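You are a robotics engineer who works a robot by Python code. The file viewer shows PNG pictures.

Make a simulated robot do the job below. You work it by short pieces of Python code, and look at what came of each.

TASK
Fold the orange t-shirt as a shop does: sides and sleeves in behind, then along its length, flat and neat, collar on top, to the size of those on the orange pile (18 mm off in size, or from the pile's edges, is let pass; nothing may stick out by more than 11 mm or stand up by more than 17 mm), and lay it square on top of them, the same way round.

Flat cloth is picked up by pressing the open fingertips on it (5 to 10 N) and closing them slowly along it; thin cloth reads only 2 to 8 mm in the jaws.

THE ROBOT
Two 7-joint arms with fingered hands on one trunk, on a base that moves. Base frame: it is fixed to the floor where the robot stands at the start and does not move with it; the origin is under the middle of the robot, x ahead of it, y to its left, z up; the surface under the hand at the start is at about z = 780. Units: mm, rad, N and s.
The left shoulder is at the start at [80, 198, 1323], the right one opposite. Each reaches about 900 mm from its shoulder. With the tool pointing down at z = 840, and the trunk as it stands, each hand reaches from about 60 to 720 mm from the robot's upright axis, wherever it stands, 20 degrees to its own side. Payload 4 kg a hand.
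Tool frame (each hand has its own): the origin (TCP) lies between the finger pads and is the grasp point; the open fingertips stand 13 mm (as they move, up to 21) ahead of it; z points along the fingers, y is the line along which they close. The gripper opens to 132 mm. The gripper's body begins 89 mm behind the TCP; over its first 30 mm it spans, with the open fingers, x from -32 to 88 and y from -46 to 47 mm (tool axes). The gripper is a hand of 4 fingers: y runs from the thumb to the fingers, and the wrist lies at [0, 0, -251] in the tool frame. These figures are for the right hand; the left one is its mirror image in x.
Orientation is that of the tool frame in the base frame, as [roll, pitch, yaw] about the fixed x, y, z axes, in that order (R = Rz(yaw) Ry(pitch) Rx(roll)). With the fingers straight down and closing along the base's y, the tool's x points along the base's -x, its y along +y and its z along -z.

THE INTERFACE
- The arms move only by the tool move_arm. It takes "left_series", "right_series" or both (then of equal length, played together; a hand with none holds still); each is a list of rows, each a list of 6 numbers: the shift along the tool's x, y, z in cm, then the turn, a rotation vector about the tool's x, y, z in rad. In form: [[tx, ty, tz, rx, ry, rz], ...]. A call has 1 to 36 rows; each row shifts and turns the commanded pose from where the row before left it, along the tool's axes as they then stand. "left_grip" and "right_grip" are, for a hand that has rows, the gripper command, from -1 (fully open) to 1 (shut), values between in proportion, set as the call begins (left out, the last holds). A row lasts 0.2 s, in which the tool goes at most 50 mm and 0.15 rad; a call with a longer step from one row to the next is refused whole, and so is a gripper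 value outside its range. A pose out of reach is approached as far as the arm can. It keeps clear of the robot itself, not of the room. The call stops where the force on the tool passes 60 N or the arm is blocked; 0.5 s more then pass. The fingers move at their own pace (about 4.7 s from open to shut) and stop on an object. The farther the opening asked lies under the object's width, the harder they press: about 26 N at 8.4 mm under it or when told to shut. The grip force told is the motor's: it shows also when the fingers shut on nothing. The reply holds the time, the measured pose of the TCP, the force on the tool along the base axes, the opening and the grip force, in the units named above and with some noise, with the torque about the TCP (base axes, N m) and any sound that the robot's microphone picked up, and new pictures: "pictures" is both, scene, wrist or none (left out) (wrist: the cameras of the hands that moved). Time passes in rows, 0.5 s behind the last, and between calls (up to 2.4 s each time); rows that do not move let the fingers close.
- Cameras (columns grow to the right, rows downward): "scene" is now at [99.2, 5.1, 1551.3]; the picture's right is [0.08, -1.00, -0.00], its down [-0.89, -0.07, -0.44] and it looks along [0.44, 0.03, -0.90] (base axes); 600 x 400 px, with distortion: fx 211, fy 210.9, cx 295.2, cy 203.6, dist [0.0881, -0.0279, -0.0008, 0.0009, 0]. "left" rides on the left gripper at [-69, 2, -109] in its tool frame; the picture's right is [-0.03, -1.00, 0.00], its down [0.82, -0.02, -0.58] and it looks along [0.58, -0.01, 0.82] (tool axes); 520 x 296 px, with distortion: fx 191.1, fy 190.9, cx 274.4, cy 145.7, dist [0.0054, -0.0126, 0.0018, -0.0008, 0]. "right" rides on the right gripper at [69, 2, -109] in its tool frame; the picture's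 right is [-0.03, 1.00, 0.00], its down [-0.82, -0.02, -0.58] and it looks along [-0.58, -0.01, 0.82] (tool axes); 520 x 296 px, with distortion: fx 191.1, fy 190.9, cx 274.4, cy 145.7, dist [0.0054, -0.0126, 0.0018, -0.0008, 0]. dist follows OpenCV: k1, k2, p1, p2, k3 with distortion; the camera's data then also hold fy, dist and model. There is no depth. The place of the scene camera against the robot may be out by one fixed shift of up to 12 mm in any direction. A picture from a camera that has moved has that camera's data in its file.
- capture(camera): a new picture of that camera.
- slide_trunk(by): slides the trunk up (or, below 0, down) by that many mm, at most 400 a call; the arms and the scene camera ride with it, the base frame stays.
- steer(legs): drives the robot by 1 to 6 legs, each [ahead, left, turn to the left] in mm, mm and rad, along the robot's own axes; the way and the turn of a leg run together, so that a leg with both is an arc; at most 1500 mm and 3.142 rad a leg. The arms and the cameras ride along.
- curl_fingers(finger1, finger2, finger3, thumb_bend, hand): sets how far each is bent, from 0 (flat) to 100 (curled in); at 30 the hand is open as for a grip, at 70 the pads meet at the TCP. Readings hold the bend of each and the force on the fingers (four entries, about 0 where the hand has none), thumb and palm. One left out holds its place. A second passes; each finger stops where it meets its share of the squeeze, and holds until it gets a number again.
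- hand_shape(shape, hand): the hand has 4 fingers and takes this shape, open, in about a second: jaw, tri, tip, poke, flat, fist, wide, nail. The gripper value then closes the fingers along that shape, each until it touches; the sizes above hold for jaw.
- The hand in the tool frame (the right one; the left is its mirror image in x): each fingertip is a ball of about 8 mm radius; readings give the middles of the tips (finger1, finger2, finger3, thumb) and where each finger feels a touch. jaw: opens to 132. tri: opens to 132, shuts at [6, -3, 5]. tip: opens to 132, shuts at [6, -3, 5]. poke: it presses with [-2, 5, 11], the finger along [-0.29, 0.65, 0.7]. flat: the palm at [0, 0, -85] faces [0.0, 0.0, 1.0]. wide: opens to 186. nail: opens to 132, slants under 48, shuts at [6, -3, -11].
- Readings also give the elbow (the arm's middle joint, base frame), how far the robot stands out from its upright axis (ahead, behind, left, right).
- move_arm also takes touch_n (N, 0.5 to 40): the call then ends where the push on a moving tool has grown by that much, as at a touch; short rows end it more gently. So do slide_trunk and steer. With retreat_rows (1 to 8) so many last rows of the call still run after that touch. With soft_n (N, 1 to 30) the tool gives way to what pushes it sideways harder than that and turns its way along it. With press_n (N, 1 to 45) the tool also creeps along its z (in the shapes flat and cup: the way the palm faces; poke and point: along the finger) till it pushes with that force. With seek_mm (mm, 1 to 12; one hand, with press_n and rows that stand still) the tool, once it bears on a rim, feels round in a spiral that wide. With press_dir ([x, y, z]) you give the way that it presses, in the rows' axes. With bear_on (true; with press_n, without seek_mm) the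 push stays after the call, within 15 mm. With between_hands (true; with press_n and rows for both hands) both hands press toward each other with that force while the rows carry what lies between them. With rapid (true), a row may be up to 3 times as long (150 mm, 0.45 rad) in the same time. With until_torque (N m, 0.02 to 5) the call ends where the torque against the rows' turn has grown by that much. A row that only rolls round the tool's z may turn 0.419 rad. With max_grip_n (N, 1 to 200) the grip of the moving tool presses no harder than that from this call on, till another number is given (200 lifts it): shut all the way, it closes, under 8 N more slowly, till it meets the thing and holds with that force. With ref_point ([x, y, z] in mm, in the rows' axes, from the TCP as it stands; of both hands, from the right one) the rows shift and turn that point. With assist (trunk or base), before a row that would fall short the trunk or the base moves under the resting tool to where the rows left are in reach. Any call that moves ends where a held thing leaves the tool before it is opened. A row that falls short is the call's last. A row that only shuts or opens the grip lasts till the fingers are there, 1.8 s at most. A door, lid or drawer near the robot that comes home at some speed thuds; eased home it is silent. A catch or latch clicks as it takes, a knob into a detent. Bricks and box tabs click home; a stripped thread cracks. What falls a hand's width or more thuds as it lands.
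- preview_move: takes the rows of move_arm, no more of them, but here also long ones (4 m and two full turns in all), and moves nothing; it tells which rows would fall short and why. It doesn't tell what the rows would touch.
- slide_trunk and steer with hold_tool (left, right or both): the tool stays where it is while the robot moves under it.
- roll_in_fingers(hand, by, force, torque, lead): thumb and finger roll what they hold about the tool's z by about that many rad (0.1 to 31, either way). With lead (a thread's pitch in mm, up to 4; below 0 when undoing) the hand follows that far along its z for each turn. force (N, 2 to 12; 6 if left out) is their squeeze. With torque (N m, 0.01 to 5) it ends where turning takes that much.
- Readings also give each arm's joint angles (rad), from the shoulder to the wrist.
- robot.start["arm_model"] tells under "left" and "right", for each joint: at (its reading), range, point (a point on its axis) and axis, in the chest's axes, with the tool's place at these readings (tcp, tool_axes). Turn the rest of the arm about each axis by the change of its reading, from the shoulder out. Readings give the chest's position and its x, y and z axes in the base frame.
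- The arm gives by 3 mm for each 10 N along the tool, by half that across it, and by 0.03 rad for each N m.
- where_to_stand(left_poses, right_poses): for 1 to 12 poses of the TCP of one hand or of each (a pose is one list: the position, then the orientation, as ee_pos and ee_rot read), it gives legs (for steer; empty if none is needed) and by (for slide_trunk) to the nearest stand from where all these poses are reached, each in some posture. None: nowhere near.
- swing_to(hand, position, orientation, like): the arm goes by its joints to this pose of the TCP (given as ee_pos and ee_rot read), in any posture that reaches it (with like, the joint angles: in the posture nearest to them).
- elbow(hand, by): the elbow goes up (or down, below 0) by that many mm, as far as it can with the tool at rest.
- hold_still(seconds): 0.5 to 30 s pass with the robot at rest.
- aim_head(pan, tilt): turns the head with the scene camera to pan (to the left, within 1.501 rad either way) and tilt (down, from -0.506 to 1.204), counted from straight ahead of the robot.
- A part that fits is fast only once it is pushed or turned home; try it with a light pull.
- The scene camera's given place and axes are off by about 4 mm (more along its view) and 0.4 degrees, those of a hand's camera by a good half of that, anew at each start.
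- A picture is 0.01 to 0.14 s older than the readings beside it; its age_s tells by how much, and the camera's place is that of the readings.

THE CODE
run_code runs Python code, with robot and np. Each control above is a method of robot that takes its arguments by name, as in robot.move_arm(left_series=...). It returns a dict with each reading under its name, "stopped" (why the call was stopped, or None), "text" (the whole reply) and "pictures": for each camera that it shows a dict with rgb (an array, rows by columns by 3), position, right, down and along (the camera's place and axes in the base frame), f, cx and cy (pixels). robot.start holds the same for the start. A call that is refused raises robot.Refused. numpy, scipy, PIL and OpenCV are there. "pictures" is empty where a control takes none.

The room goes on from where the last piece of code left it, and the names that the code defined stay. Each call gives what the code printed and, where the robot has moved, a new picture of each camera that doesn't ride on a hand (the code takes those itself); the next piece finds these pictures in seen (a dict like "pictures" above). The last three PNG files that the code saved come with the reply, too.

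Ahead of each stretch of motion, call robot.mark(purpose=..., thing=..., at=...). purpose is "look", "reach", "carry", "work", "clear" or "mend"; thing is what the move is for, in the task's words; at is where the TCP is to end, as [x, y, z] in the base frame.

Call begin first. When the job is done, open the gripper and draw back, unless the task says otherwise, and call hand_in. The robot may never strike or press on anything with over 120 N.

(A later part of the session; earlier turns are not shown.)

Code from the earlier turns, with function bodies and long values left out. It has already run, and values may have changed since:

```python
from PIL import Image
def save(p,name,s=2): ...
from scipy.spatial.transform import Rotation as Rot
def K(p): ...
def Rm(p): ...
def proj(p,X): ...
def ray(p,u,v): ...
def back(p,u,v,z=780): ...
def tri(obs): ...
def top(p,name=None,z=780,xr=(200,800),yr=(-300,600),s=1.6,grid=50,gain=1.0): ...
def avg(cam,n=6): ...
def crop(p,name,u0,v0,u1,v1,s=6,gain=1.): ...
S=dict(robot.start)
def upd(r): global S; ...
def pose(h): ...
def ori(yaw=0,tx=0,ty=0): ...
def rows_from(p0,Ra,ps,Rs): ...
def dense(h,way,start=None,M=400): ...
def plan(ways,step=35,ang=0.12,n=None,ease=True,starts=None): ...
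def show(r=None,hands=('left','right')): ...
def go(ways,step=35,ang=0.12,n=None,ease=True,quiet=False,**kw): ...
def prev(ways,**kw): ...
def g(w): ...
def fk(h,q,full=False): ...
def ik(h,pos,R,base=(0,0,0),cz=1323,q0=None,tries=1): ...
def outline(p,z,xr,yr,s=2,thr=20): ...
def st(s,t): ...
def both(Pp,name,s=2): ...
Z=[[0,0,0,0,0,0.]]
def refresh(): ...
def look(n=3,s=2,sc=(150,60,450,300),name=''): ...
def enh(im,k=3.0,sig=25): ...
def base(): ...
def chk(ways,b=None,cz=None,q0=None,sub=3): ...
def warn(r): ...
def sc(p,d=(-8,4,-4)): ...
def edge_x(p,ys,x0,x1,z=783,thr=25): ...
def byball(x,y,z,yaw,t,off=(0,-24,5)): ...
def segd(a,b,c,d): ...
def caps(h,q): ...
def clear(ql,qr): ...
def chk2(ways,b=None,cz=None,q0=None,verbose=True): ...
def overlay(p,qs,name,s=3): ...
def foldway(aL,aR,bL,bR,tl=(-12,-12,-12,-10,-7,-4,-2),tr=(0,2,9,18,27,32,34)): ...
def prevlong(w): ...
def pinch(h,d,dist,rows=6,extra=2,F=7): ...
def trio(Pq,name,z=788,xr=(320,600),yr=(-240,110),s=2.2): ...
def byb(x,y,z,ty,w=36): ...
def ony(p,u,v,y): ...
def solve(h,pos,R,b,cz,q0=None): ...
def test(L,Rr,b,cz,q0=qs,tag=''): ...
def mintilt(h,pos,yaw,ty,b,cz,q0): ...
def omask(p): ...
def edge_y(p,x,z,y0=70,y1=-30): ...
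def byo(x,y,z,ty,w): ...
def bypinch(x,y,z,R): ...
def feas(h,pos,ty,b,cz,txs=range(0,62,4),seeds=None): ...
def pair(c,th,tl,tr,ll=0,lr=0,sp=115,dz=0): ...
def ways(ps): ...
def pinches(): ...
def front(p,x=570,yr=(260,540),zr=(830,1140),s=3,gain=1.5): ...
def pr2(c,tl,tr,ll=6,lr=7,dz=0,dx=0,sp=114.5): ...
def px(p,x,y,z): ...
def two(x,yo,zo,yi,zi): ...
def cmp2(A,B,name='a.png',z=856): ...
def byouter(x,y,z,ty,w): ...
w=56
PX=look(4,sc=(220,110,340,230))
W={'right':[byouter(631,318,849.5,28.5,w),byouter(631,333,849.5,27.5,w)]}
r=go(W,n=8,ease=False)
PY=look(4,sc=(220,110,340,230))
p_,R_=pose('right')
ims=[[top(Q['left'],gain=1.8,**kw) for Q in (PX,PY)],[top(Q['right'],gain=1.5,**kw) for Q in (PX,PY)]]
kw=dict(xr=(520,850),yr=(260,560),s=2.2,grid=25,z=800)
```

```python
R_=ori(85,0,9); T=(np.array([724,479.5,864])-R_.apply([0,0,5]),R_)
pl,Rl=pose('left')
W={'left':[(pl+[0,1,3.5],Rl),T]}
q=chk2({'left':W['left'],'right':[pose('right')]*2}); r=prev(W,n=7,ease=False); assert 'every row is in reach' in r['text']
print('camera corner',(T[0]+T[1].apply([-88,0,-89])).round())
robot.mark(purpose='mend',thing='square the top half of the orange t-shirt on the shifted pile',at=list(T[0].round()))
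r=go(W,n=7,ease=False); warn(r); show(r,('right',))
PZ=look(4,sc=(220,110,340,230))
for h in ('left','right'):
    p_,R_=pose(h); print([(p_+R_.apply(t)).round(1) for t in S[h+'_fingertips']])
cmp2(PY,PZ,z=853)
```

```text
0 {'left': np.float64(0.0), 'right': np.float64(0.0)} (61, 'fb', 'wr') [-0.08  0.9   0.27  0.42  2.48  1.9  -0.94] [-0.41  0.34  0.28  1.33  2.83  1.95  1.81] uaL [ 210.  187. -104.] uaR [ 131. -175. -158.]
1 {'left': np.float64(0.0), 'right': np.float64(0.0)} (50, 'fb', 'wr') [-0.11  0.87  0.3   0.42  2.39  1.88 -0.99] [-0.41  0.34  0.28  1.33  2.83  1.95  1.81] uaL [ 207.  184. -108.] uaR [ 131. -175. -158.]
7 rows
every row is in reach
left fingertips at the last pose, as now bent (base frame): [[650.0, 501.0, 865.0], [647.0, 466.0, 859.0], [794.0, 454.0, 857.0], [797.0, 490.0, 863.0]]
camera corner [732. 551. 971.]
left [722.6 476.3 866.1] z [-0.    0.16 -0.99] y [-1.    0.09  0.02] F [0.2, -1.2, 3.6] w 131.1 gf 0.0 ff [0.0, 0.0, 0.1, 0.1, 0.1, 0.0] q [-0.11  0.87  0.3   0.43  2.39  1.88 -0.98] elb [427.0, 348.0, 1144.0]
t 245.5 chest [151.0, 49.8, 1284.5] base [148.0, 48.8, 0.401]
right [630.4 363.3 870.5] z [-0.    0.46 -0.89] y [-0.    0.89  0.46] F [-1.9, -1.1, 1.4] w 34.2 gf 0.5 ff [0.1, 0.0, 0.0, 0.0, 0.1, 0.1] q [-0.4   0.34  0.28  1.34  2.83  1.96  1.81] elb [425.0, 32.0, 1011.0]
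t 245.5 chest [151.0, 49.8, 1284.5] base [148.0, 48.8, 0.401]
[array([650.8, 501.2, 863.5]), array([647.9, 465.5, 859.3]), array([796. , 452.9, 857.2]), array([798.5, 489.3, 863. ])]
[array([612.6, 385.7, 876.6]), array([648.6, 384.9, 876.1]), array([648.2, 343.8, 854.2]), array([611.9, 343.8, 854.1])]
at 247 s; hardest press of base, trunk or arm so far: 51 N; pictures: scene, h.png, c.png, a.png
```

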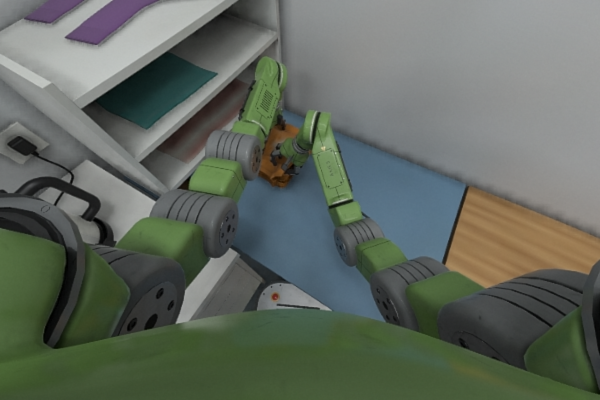

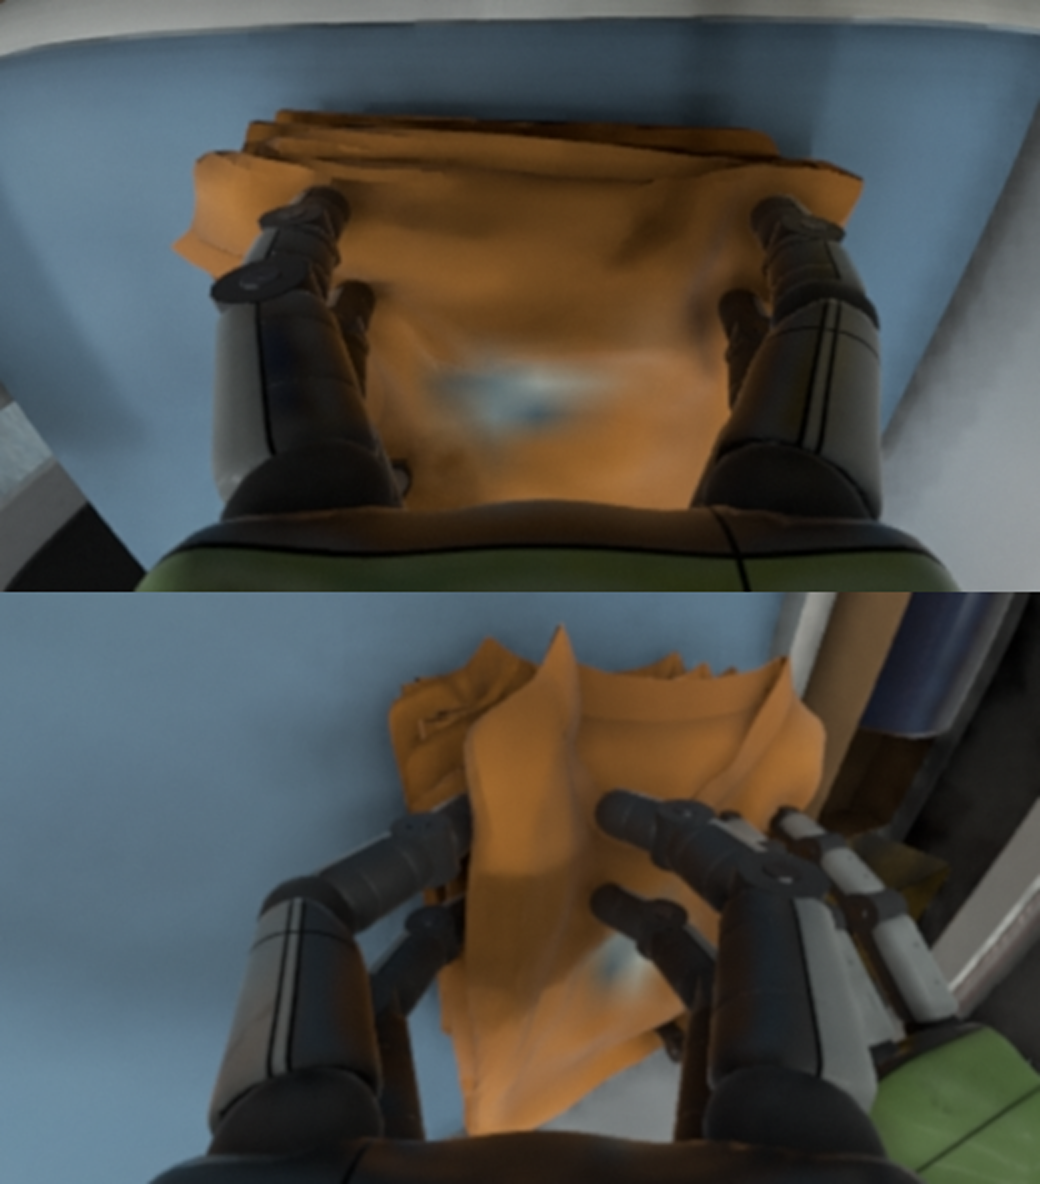

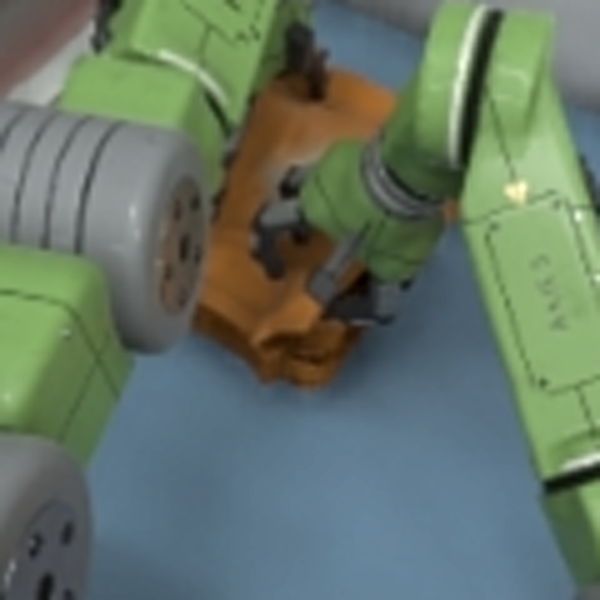

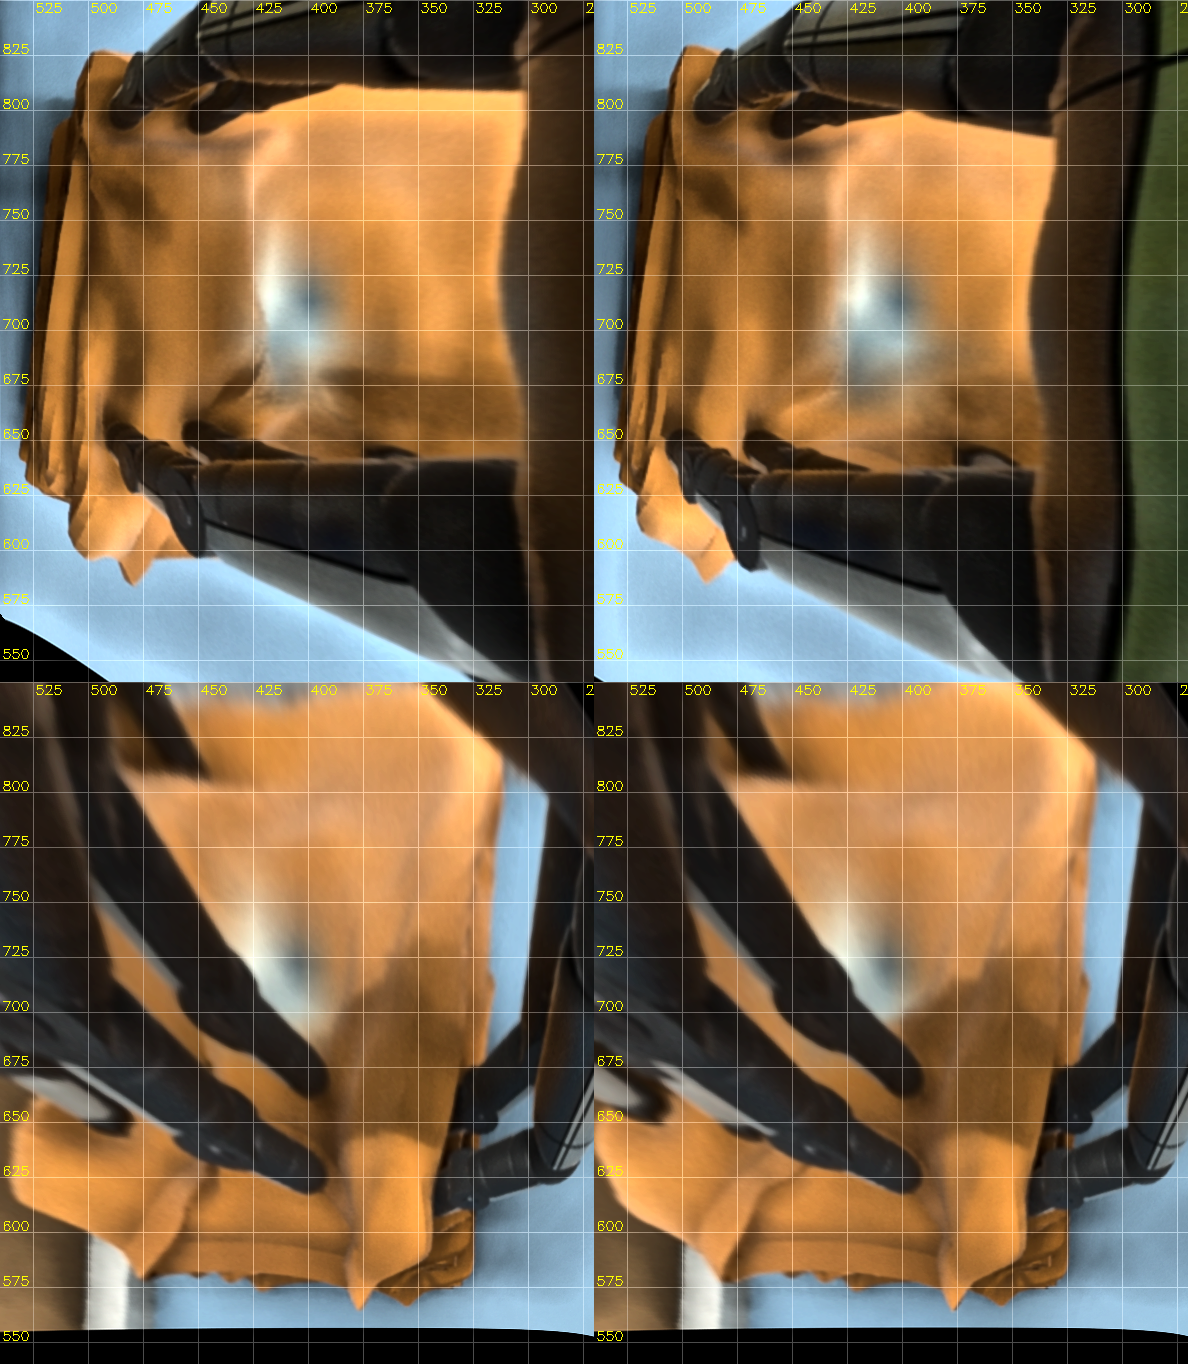

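```python
pr,Rr=pose('right'); pl,Rl=pose('left')
W={'right':[(pr+[0,-1,13],Rr),(pr+[0,-22,18],ori(0,0,26)),(pr+[0,-42,40],ori(0,0,22)),((634,325,945),ori(0,0,12))],
   'left':[(pl,Rl),(pl,Rl),(pl+[0,-2,14],Rl),((722,460,955),ori(86,6,8))]}
q=chk2(W); r=prev(W,step=10,ang=0.06); assert 'every row is in reach' in r['text']
robot.mark(purpose='clear',thing='orange t-shirt on the pile',at=[634,325,945])
r=go(W,step=10,ang=0.06,right_grip=g(60)); warn(r)
Q1=look(4,sc=(220,110,340,230))
kw=dict(xr=(540,850),yr=(280,560),s=2.6,grid=25,z=858)
Image.fromarray(enh(np.hstack([top(Q1['left'],gain=1.5,**kw),top(Q1['right'],gain=1.4,**kw)]),2)).save('a.png')
```

```text
0 {'right': np.float64(0.0), 'left': np.float64(0.0)} (44, 'fb', 'wr') [-0.11  0.86  0.3   0.43  2.39  1.88 -0.98] [-0.41  0.34  0.3   1.35  2.81  2.    1.8 ] uaL [ 206.  184. -109.] uaR [ 131. -175. -158.]
1 {'right': np.float64(0.0), 'left': np.float64(0.0)} (55, 'fb', 'wr') [-0.11  0.86  0.3   0.43  2.39  1.88 -0.98] [-0.39  0.3   0.34  1.39  2.75  2.09  1.74] uaL [ 206.  184. -109.] uaR [ 125. -179. -160.]
2 {'right': np.float64(0.0), 'left': np.float64(0.0)} (55, 'fb', 'wr') [-0.11  0.84  0.36  0.43  2.36  1.94 -1.01] [-0.38  0.28  0.43  1.39  2.59  2.29  1.63] uaL [ 204.  184. -111.] uaR [ 122. -180. -161.]
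3 {'right': np.float64(0.0), 'left': np.float64(0.0)} (23, 'fb', 'wr') [-0.11  0.63  0.69  0.56  2.28  2.17 -1.14] [-0.44  0.38  0.6   1.14  2.27  2.55  1.46] uaL [ 178.  186. -135.] uaR [ 135. -171. -156.]
19 rows
every row is in reach
left fingertips at the last pose, as now bent (base frame): [[650.0, 484.0, 944.0], [647.0, 449.0, 940.0], [794.0, 438.0, 954.0], [797.0, 475.0, 959.0]]
right fingertips at the last pose, as now bent (base frame): [[616.0, 350.0, 943.0], [652.0, 349.0, 943.0], [652.0, 303.0, 933.0], [615.0, 303.0, 933.0]]
right [634.4 326.2 943.8] z [-0.    0.21 -0.98] y [0.01 0.98 0.21] F [-0.3, -1.0, 0.3] w 60.4 gf 0.0 ff [0.1, 0.0, 0.1, 0.0, 0.1, 0.1] q [-0.44  0.39  0.56  1.18  2.24  2.58  1.44] elb [446.0, 64.0, 1060.0]
left [721.3 461.2 953.9] z [ 0.1   0.14 -0.99] y [-0.99  0.07 -0.09] F [1.0, 1.2, 0.1] w 131.5 gf 0.1 ff [0.0, 0.1, 0.0, 0.0, 0.1, 0.0] q [-0.12  0.64  0.68  0.56  2.27  2.17 -1.14] elb [404.0, 339.0, 1144.0]
t 250.8 chest [151.8, 51.0, 1284.5] base [148.0, 48.8, 0.401]
at 251 s; hardest press of base, trunk or arm so far: 51 N; pictures: scene, h.png, c.png, a.png
```

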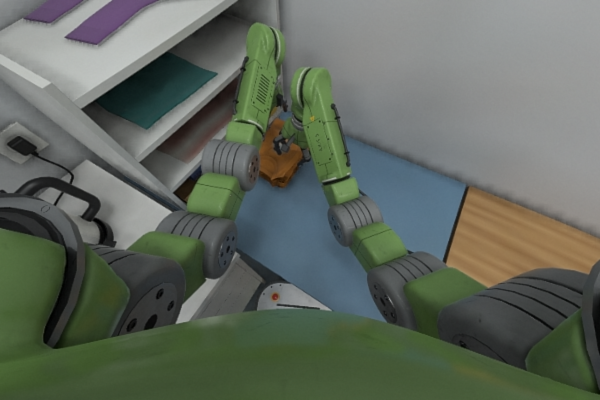

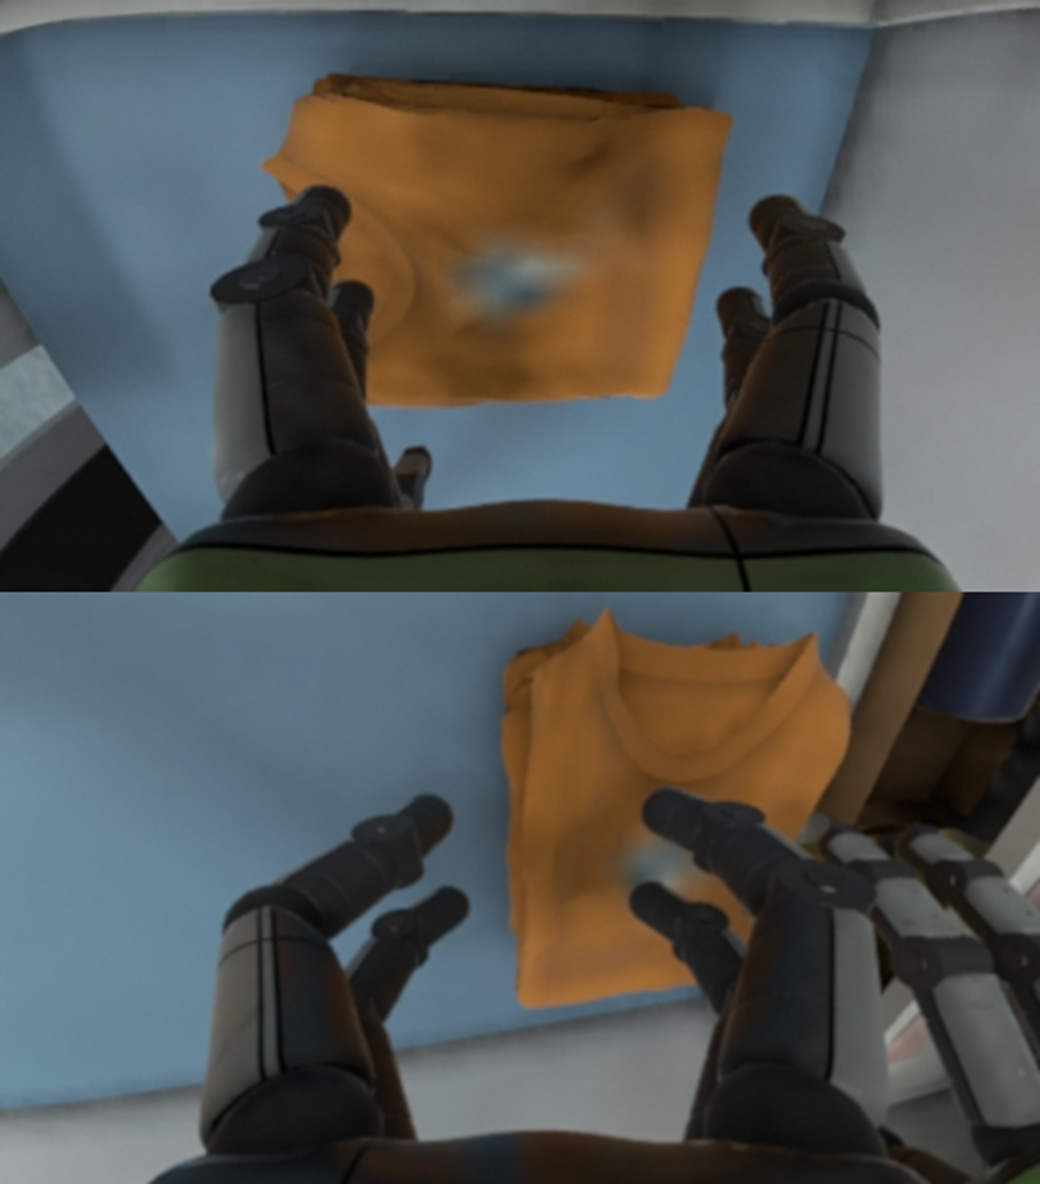

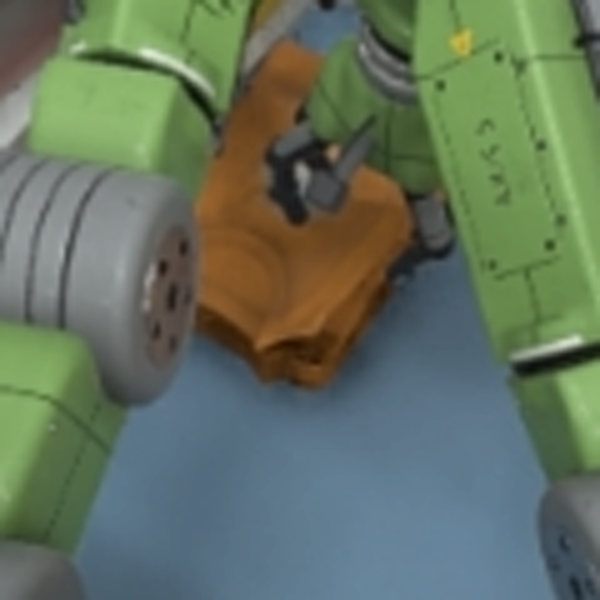

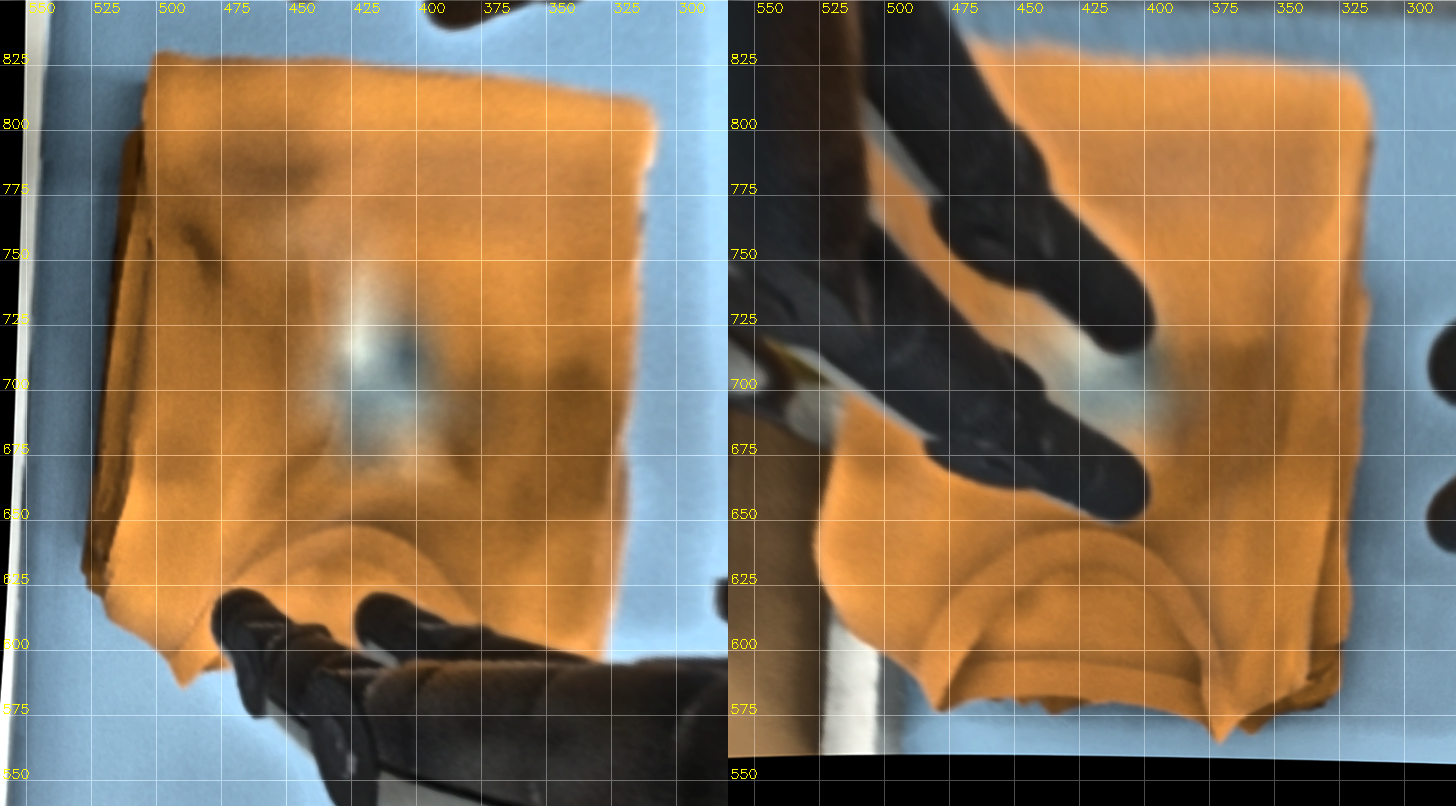

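```python
R_=ori(86,0,0); T=(np.array([721.5,358,866])-R_.apply([0,0,5]),R_)
W={'right':[((670,335,935),ori(40,0,6)),((718,356,905),ori(82,0,0)),T],
   'left':[((670,458,985),ori(88,8,7)),((610,452,1000),ori(90,14,5)),((600,450,1002),ori(90,16,4))]}
q=chk2(W); r=prev(W,step=20,ang=0.12)
```

```text
0 {'right': np.float64(0.0), 'left': np.float64(0.0)} (26, 'fb', 'fb') [-0.08  0.33  1.03  0.69  2.17  2.39 -1.29] [-0.44  0.57  0.51  0.9   2.27  2.44  0.79] uaL [ 133.  193. -159.] uaR [ 161. -159. -141.]
1 {'right': np.float64(0.0), 'left': np.float64(0.0)} (64, 'wr', 'fb') [-0.01 -0.03  1.27  0.95  2.17  2.5  -1.37] [-0.43  1.01  0.15  0.51  2.45  2.06  0.28] uaL [  74.  198. -168.] uaR [ 208. -138.  -90.]
2 {'right': np.float64(0.0), 'left': np.float64(0.0)} (72, 'wr', 'fb') [ 0.01 -0.1   1.29  1.02  2.21  2.5  -1.37] [-0.43  1.12 -0.01  0.42  2.55  1.86  0.31] uaL [  63.  197. -167.] uaR [ 217. -135.  -73.]
19 rows
every row is in reach
left fingertips at the last pose, as now bent (base frame): [[530.0, 468.0, 976.0], [530.0, 432.0, 975.0], [672.0, 431.0, 1017.0], [672.0, 468.0, 1019.0]]
right fingertips at the last pose, as now bent (base frame): [[682.0, 343.0, 866.0], [685.0, 379.0, 866.0], [761.0, 374.0, 866.0], [758.0, 337.0, 866.0]]
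at 251 s; hardest press of base, trunk or arm so far: 51 N; pictures: scene
```

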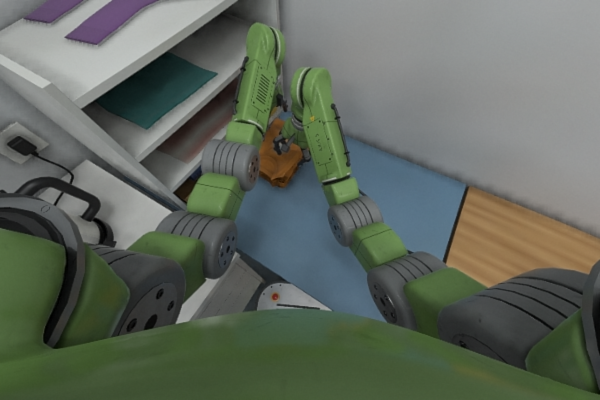

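```python
W['left']=[((675,458,982),ori(88,8,7)),((632,452,998),ori(90,13,6)),((625,450,1000),ori(90,14,6))]
q=chk2(W); r=prev(W,step=20,ang=0.12); assert 'every row is in reach' in r['text']
print(prevlong({'right':[T,(T[0]+[0,-3,-12],ori(88,0,0))]}))
robot.mark(purpose='work',thing='press the orange t-shirt flat on the pile',at=list(T[0].round()))
r=go(W,step=20,ang=0.12,right_grip=-1); warn(r)
r=upd(robot.move_arm(right_series=Z*8,press_n=7)); show(r,('right',)); warn(r); print(S['right_mean force'])
Q2=look(4,sc=(220,110,340,230))
p_,R_=pose('right'); print([(p_+R_.apply(t)).round(1) for t in S['right_fingertips']])
kw=dict(xr=(540,850),yr=(280,560),s=2.6,grid=25,z=855)
Image.fromarray(enh(np.hstack([top(Q2['left'],gain=1.5,**kw),top(Q2['right'],gain=1.4,**kw)]),2)).save('a.png')
```

```text
0 {'right': np.float64(0.0), 'left': np.float64(0.0)} (23, 'fb', 'fb') [-0.08  0.35  0.99  0.69  2.18  2.37 -1.27] [-0.44  0.57  0.51  0.9   2.27  2.44  0.79] uaL [ 137.  193. -157.] uaR [ 161. -159. -141.]
1 {'right': np.float64(0.0), 'left': np.float64(0.0)} (45, 'wr', 'fb') [-0.04  0.08  1.2   0.89  2.17  2.46 -1.32] [-0.43  1.01  0.15  0.51  2.45  2.06  0.28] uaL [  92.  197. -167.] uaR [ 208. -138.  -90.]
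2 {'right': np.float64(0.0), 'left': np.float64(0.0)} (48, 'wr', 'fb') [-0.03  0.03  1.22  0.93  2.17  2.46 -1.33] [-0.43  1.12 -0.01  0.42  2.55  1.86  0.31] uaL [  84.  197. -168.] uaR [ 217. -135.  -73.]
19 rows
every row is in reach
left fingertips at the last pose, as now bent (base frame): [[555.0, 469.0, 978.0], [555.0, 433.0, 975.0], [698.0, 431.0, 1012.0], [698.0, 468.0, 1016.0]]
right fingertips at the last pose, as now bent (base frame): [[682.0, 343.0, 866.0], [685.0, 379.0, 866.0], [761.0, 374.0, 866.0], [758.0, 337.0, 866.0]]
right hand would fall short: row 1 (row 1: the arm would meet the other arm; short by 10.0 mm and 0.122 rad; another posture of the arm reaches the last pose; with assist the robot looks for a place from which the rows are in reach)
right [721.4 359.  871.5] z [ 0.   -0.01 -1.  ] y [-1.    0.07 -0.  ] F [0.2, 0.0, 0.7] w 131.9 gf 0.1 ff [0.1, 0.1, 0.0, 0.1, 0.0, 0.0] q [-0.42  1.1   0.02  0.42  2.54  1.87  0.3 ] elb [513.0, 133.0, 1169.0]
left [624.5 449.7 999.9] z [ 0.24  0.1  -0.96] y [-0.97  0.01 -0.24] F [0.1, 1.6, 0.1] w 131.5 gf 0.0 ff [0.1, 0.1, 0.0, 0.0, 0.0, 0.0] q [-0.04  0.03  1.22  0.92  2.17  2.47 -1.33] elb [308.0, 325.0, 1099.0]
t 255.7 chest [151.2, 51.2, 1284.5] base [148.0, 48.8, 0.401]
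right [722.  358.7 863.4] z [ 0.   -0.01 -1.  ] y [-1.    0.07 -0.  ] F [-0.3, -0.4, 5.7] w 131.9 gf 0.1 ff [0.0, 0.0, 0.0, 0.1, 0.0, 0.1] q [-0.42  1.16 -0.04  0.39  2.57  1.81  0.34] elb [516.0, 135.0, 1175.0]
t 258.1 chest [150.6, 50.9, 1284.5] base [148.0, 48.8, 0.401]
[0.26, 0.28, 3.25]
[array([646.6, 346.3, 858.5]), array([648.9, 381.5, 857.7]), array([797.1, 371.6, 858.3]), array([794.4, 335.6, 856.8])]
at 258 s; hardest press of base, trunk or arm so far: 51 N; pictures: scene, h.png, c.png, a.png
```

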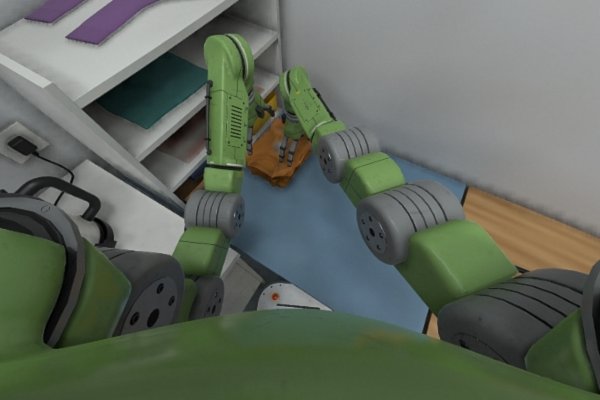

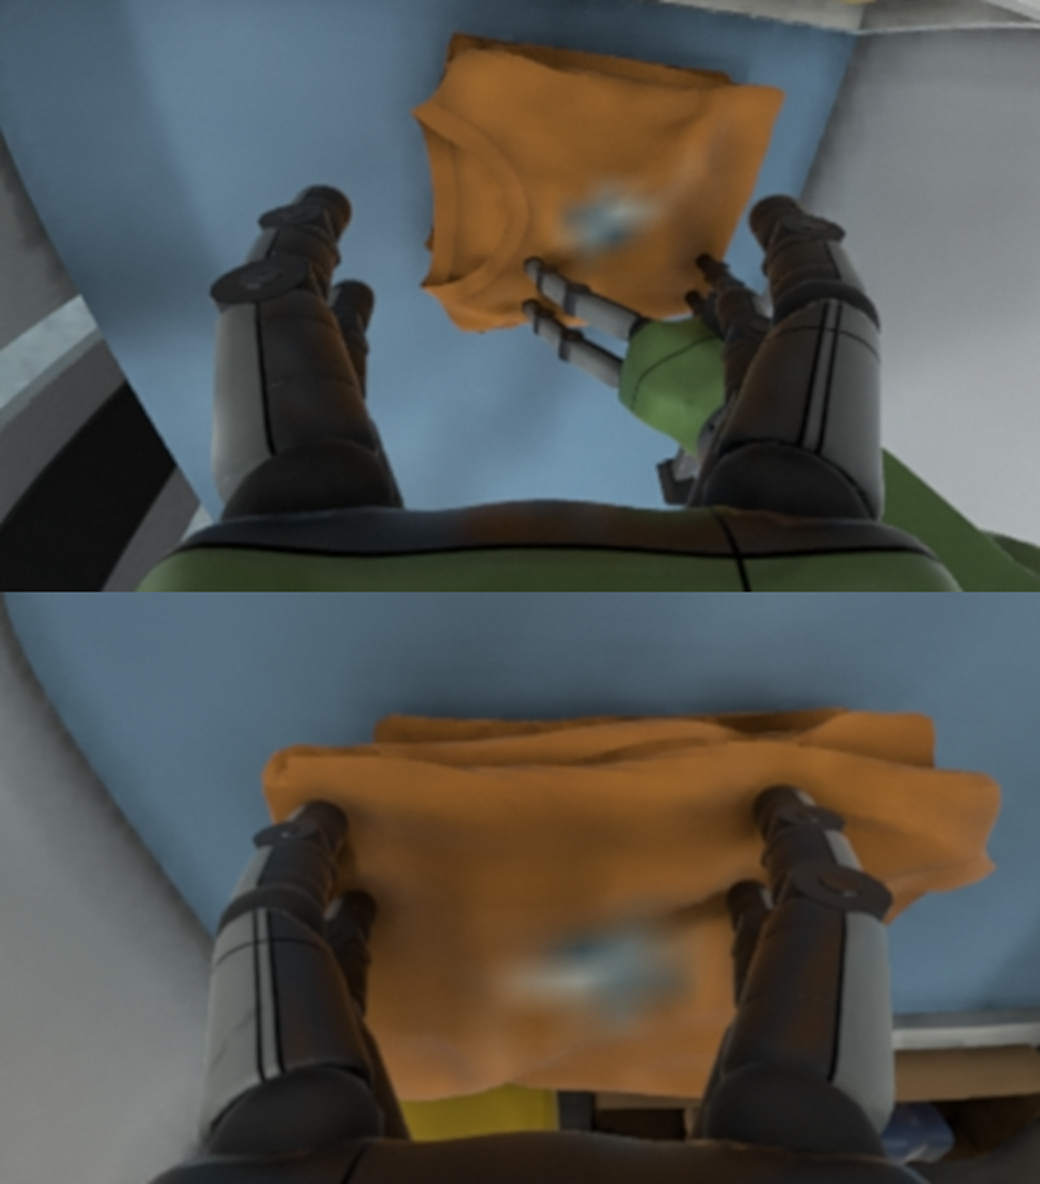

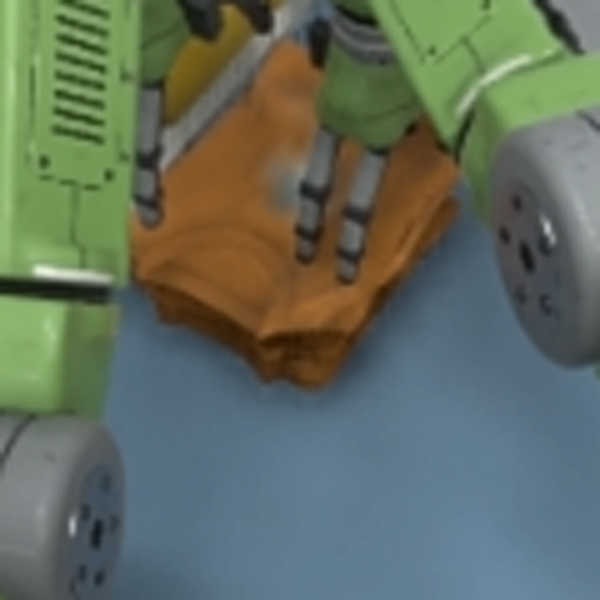

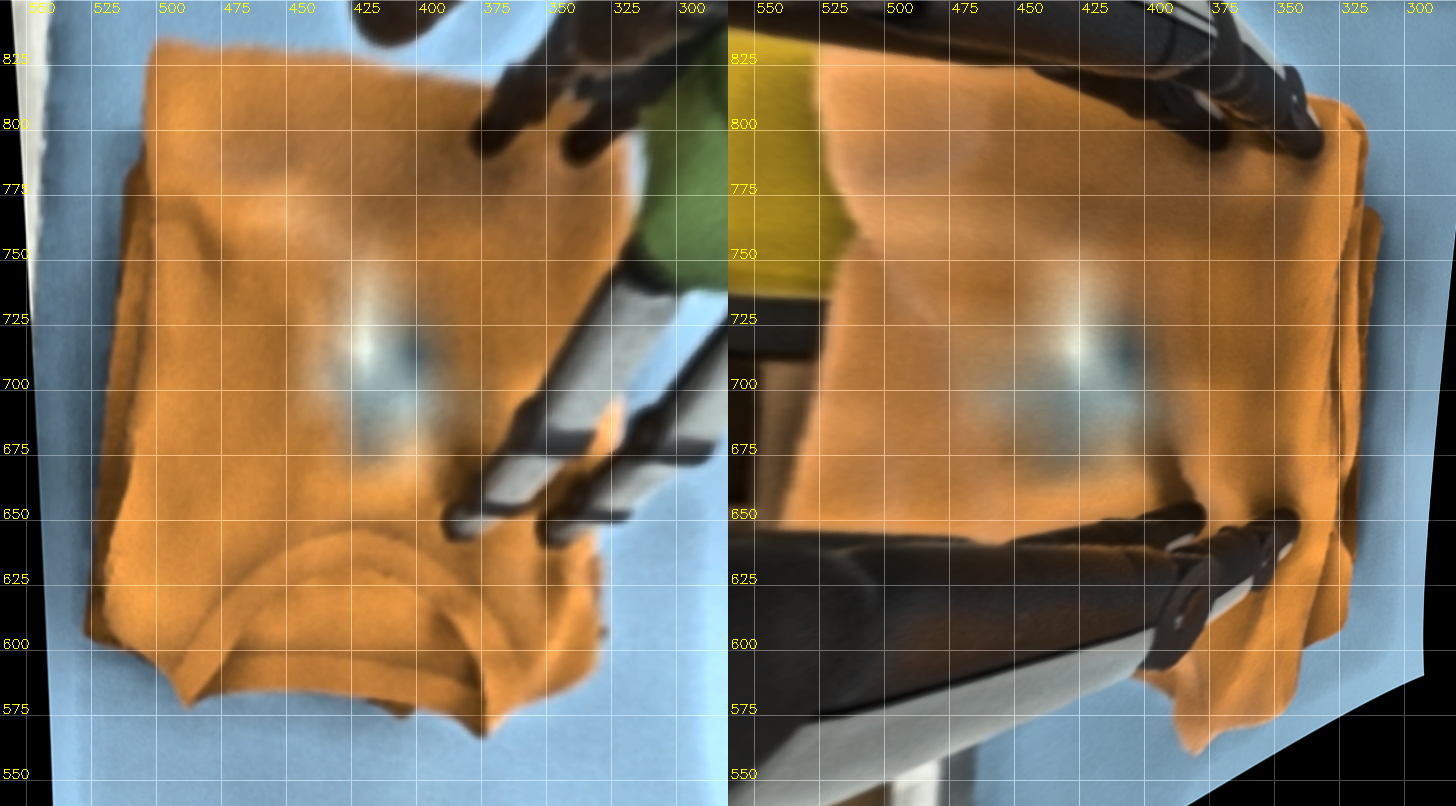

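```python
pr,Rr=pose('right')
T=(pr+[0,-4.5,0],Rot.from_euler('z',3.2,degrees=True)*Rr)
pl_=plan({'right':[T]},n=4,ease=False)
robot.mark(purpose='work',thing='square the top half of the orange t-shirt over its hem',at=list(T[0].round()))
r=upd(robot.move_arm(right_series=pl_['right_series']+Z*2,press_n=6)); show(r,('right',)); warn(r)
Q3=look(4,sc=(220,110,340,230))
p_,R_=pose('right'); print([(p_+R_.apply(t)).round(1) for t in S['right_fingertips']])
kw=dict(xr=(540,850),yr=(280,560),s=2.6,grid=25,z=855)
Image.fromarray(enh(np.hstack([top(Q3['left'],gain=1.5,**kw),top(Q3['right'],gain=1.4,**kw)]),2)).save('a.png')
```

```text
right [721.4 355.2 862.6] z [ 0. -0. -1.] y [-1.    0.01 -0.  ] F [-1.1, 1.5, 6.2] w 131.9 gf 0.1 ff [0.0, 0.0, 0.0, 0.0, 0.1, 0.0] q [-0.42  1.08  0.03  0.43  2.55  1.86  0.25] elb [513.0, 130.0, 1162.0]
t 259.6 chest [150.1, 51.1, 1284.6] base [148.0, 48.8, 0.401]
[array([646.9, 338.6, 857.4]), array([647.2, 373.9, 856.8]), array([795.7, 372.3, 857.8]), array([793.8, 335.3, 856.6])]
at 260 s; hardest press of base, trunk or arm so far: 51 N; pictures: scene, h.png, c.png, a.png
```

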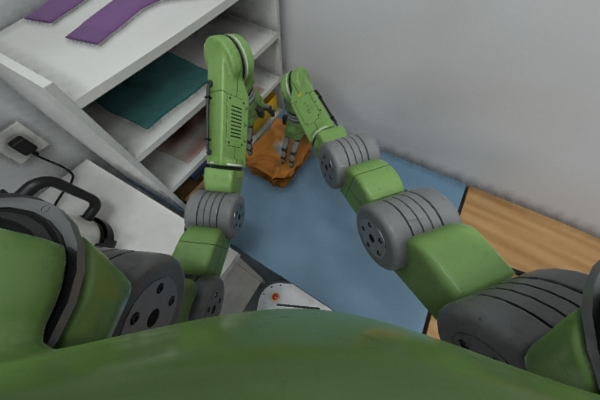

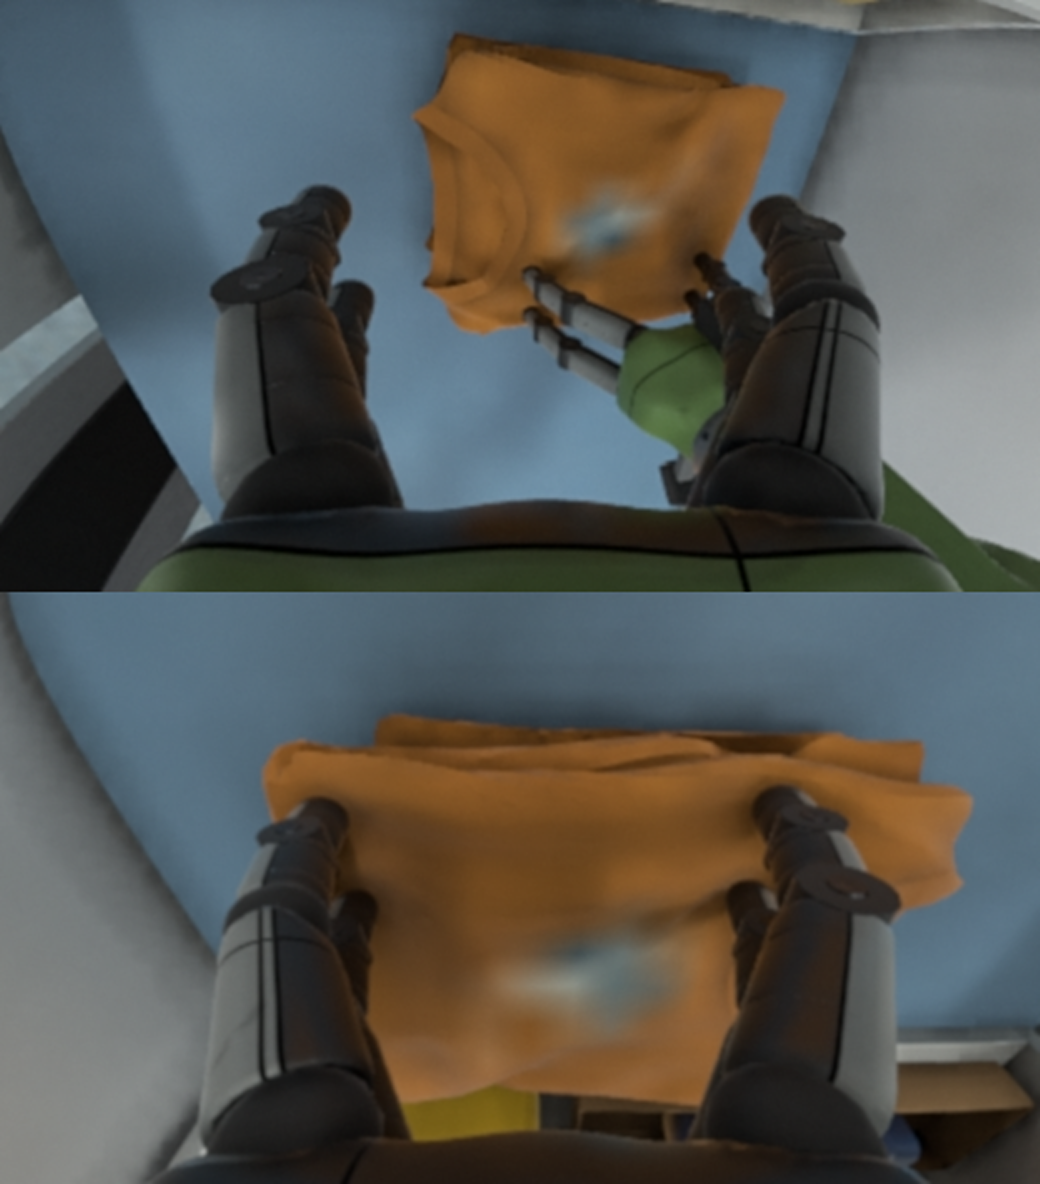

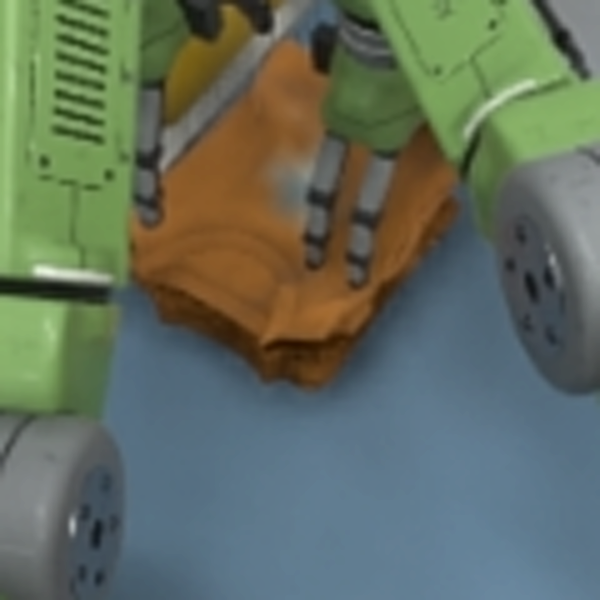

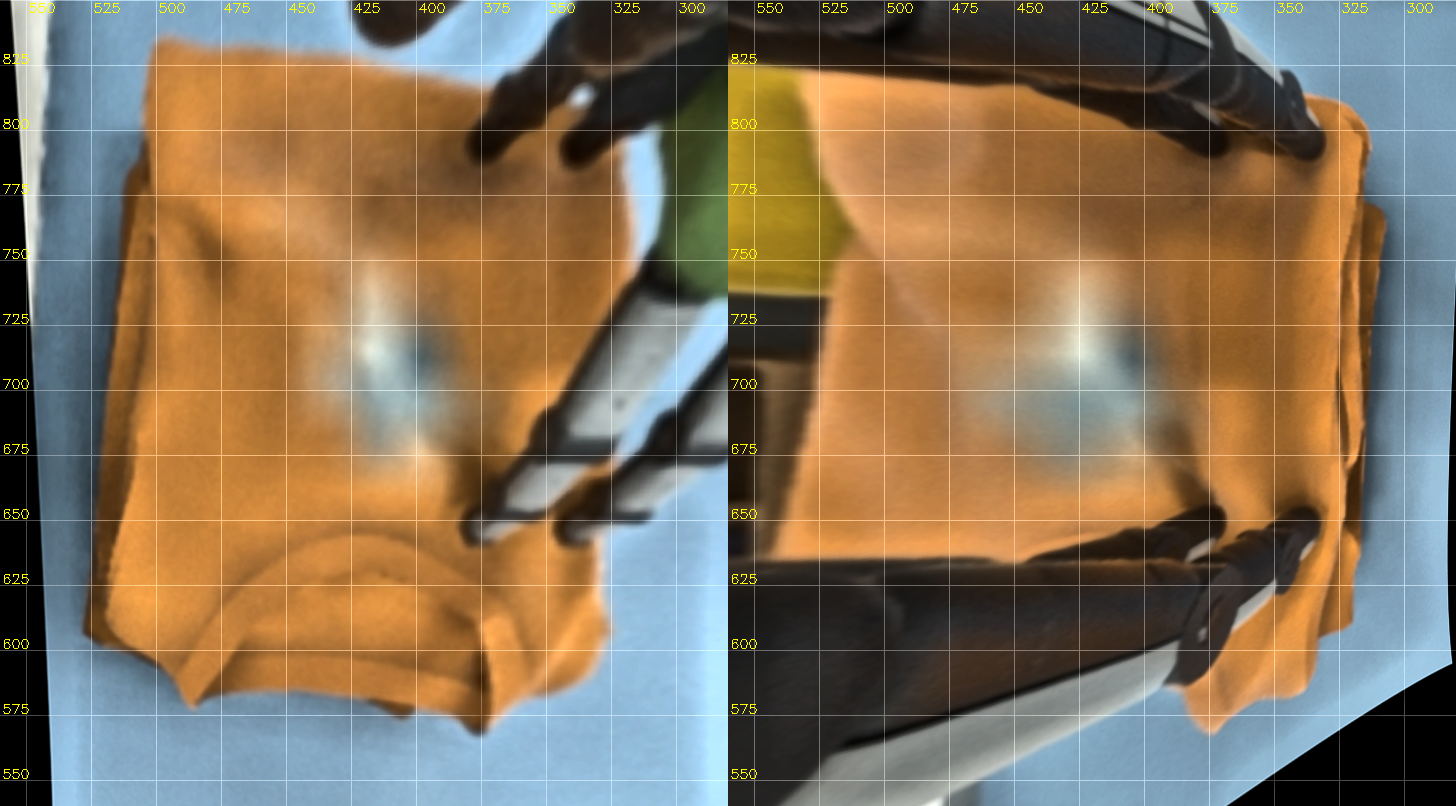

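```python
pr,Rr=pose('right')
W={'right':[(pr+[0,0,28],Rr),((716,325,945),ori(88,4,5)),((705,295,985),ori(88,6,8))]}
q=chk2({'left':[pose('left')]*3,'right':W['right']}); r=prev(W,step=20,ang=0.08); assert 'every row is in reach' in r['text']
robot.mark(purpose='clear',thing='orange t-shirt on the pile',at=[705,295,985])
r=go(W,step=20,ang=0.08); warn(r)
Q4=look(6,sc=(220,110,340,230))
kw=dict(xr=(540,850),yr=(280,560),s=2.6,grid=25,z=860)
Image.fromarray(enh(np.hstack([top(Q4['left'],gain=1.5,**kw),top(Q4['right'],gain=1.4,**kw)]),2)).save('a.png')
print(Q4['left']['position'],Q4['right']['position'])
```

```text
0 {'left': np.float64(0.0), 'right': np.float64(0.0)} (52, 'wr', 'fb') [-0.04  0.03  1.22  0.93  2.17  2.46 -1.33] [-0.42  1.04  0.12  0.45  2.5   1.96  0.2 ] uaL [  84.  197. -168.] uaR [ 211. -138.  -84.]
1 {'left': np.float64(0.0), 'right': np.float64(0.0)} (75, 'wr', 'wr') [-0.04  0.03  1.22  0.93  2.17  2.46 -1.33] [-0.39  0.63  0.57  0.73  2.32  2.29 -0.01] uaL [  84.  197. -168.] uaR [ 170. -160. -136.]
2 {'left': np.float64(0.0), 'right': np.float64(0.0)} (94, 'wr', 'wr') [-0.04  0.03  1.22  0.93  2.17  2.46 -1.33] [-0.36  0.42  0.84  0.83  2.21  2.47 -0.15] uaL [  84.  197. -168.] uaR [ 143. -174. -153.]
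10 rows
every row is in reach
right fingertips at the last pose, as now bent (base frame): [[631.0, 280.0, 967.0], [632.0, 315.0, 972.0], [779.0, 309.0, 987.0], [778.0, 273.0, 981.0]]
right [704.9 293.7 982.2] z [ 0.11  0.14 -0.98] y [-0.99  0.04 -0.1 ] F [-0.3, 2.9, -1.1] w 130.3 gf 0.2 ff [0.1, 0.0, 0.1, 0.0, 0.0, 0.1] q [-0.35  0.41  0.82  0.87  2.19  2.49 -0.17] elb [472.0, 63.0, 1109.0]
t 262.6 chest [151.0, 50.7, 1284.5] base [148.0, 48.8, 0.401]
[ 595.3  506.4 1111.4] [ 690.4  210.  1079.2]
at 263 s; hardest press of base, trunk or arm so far: 51 N; pictures: scene, h.png, c.png, a.png
```

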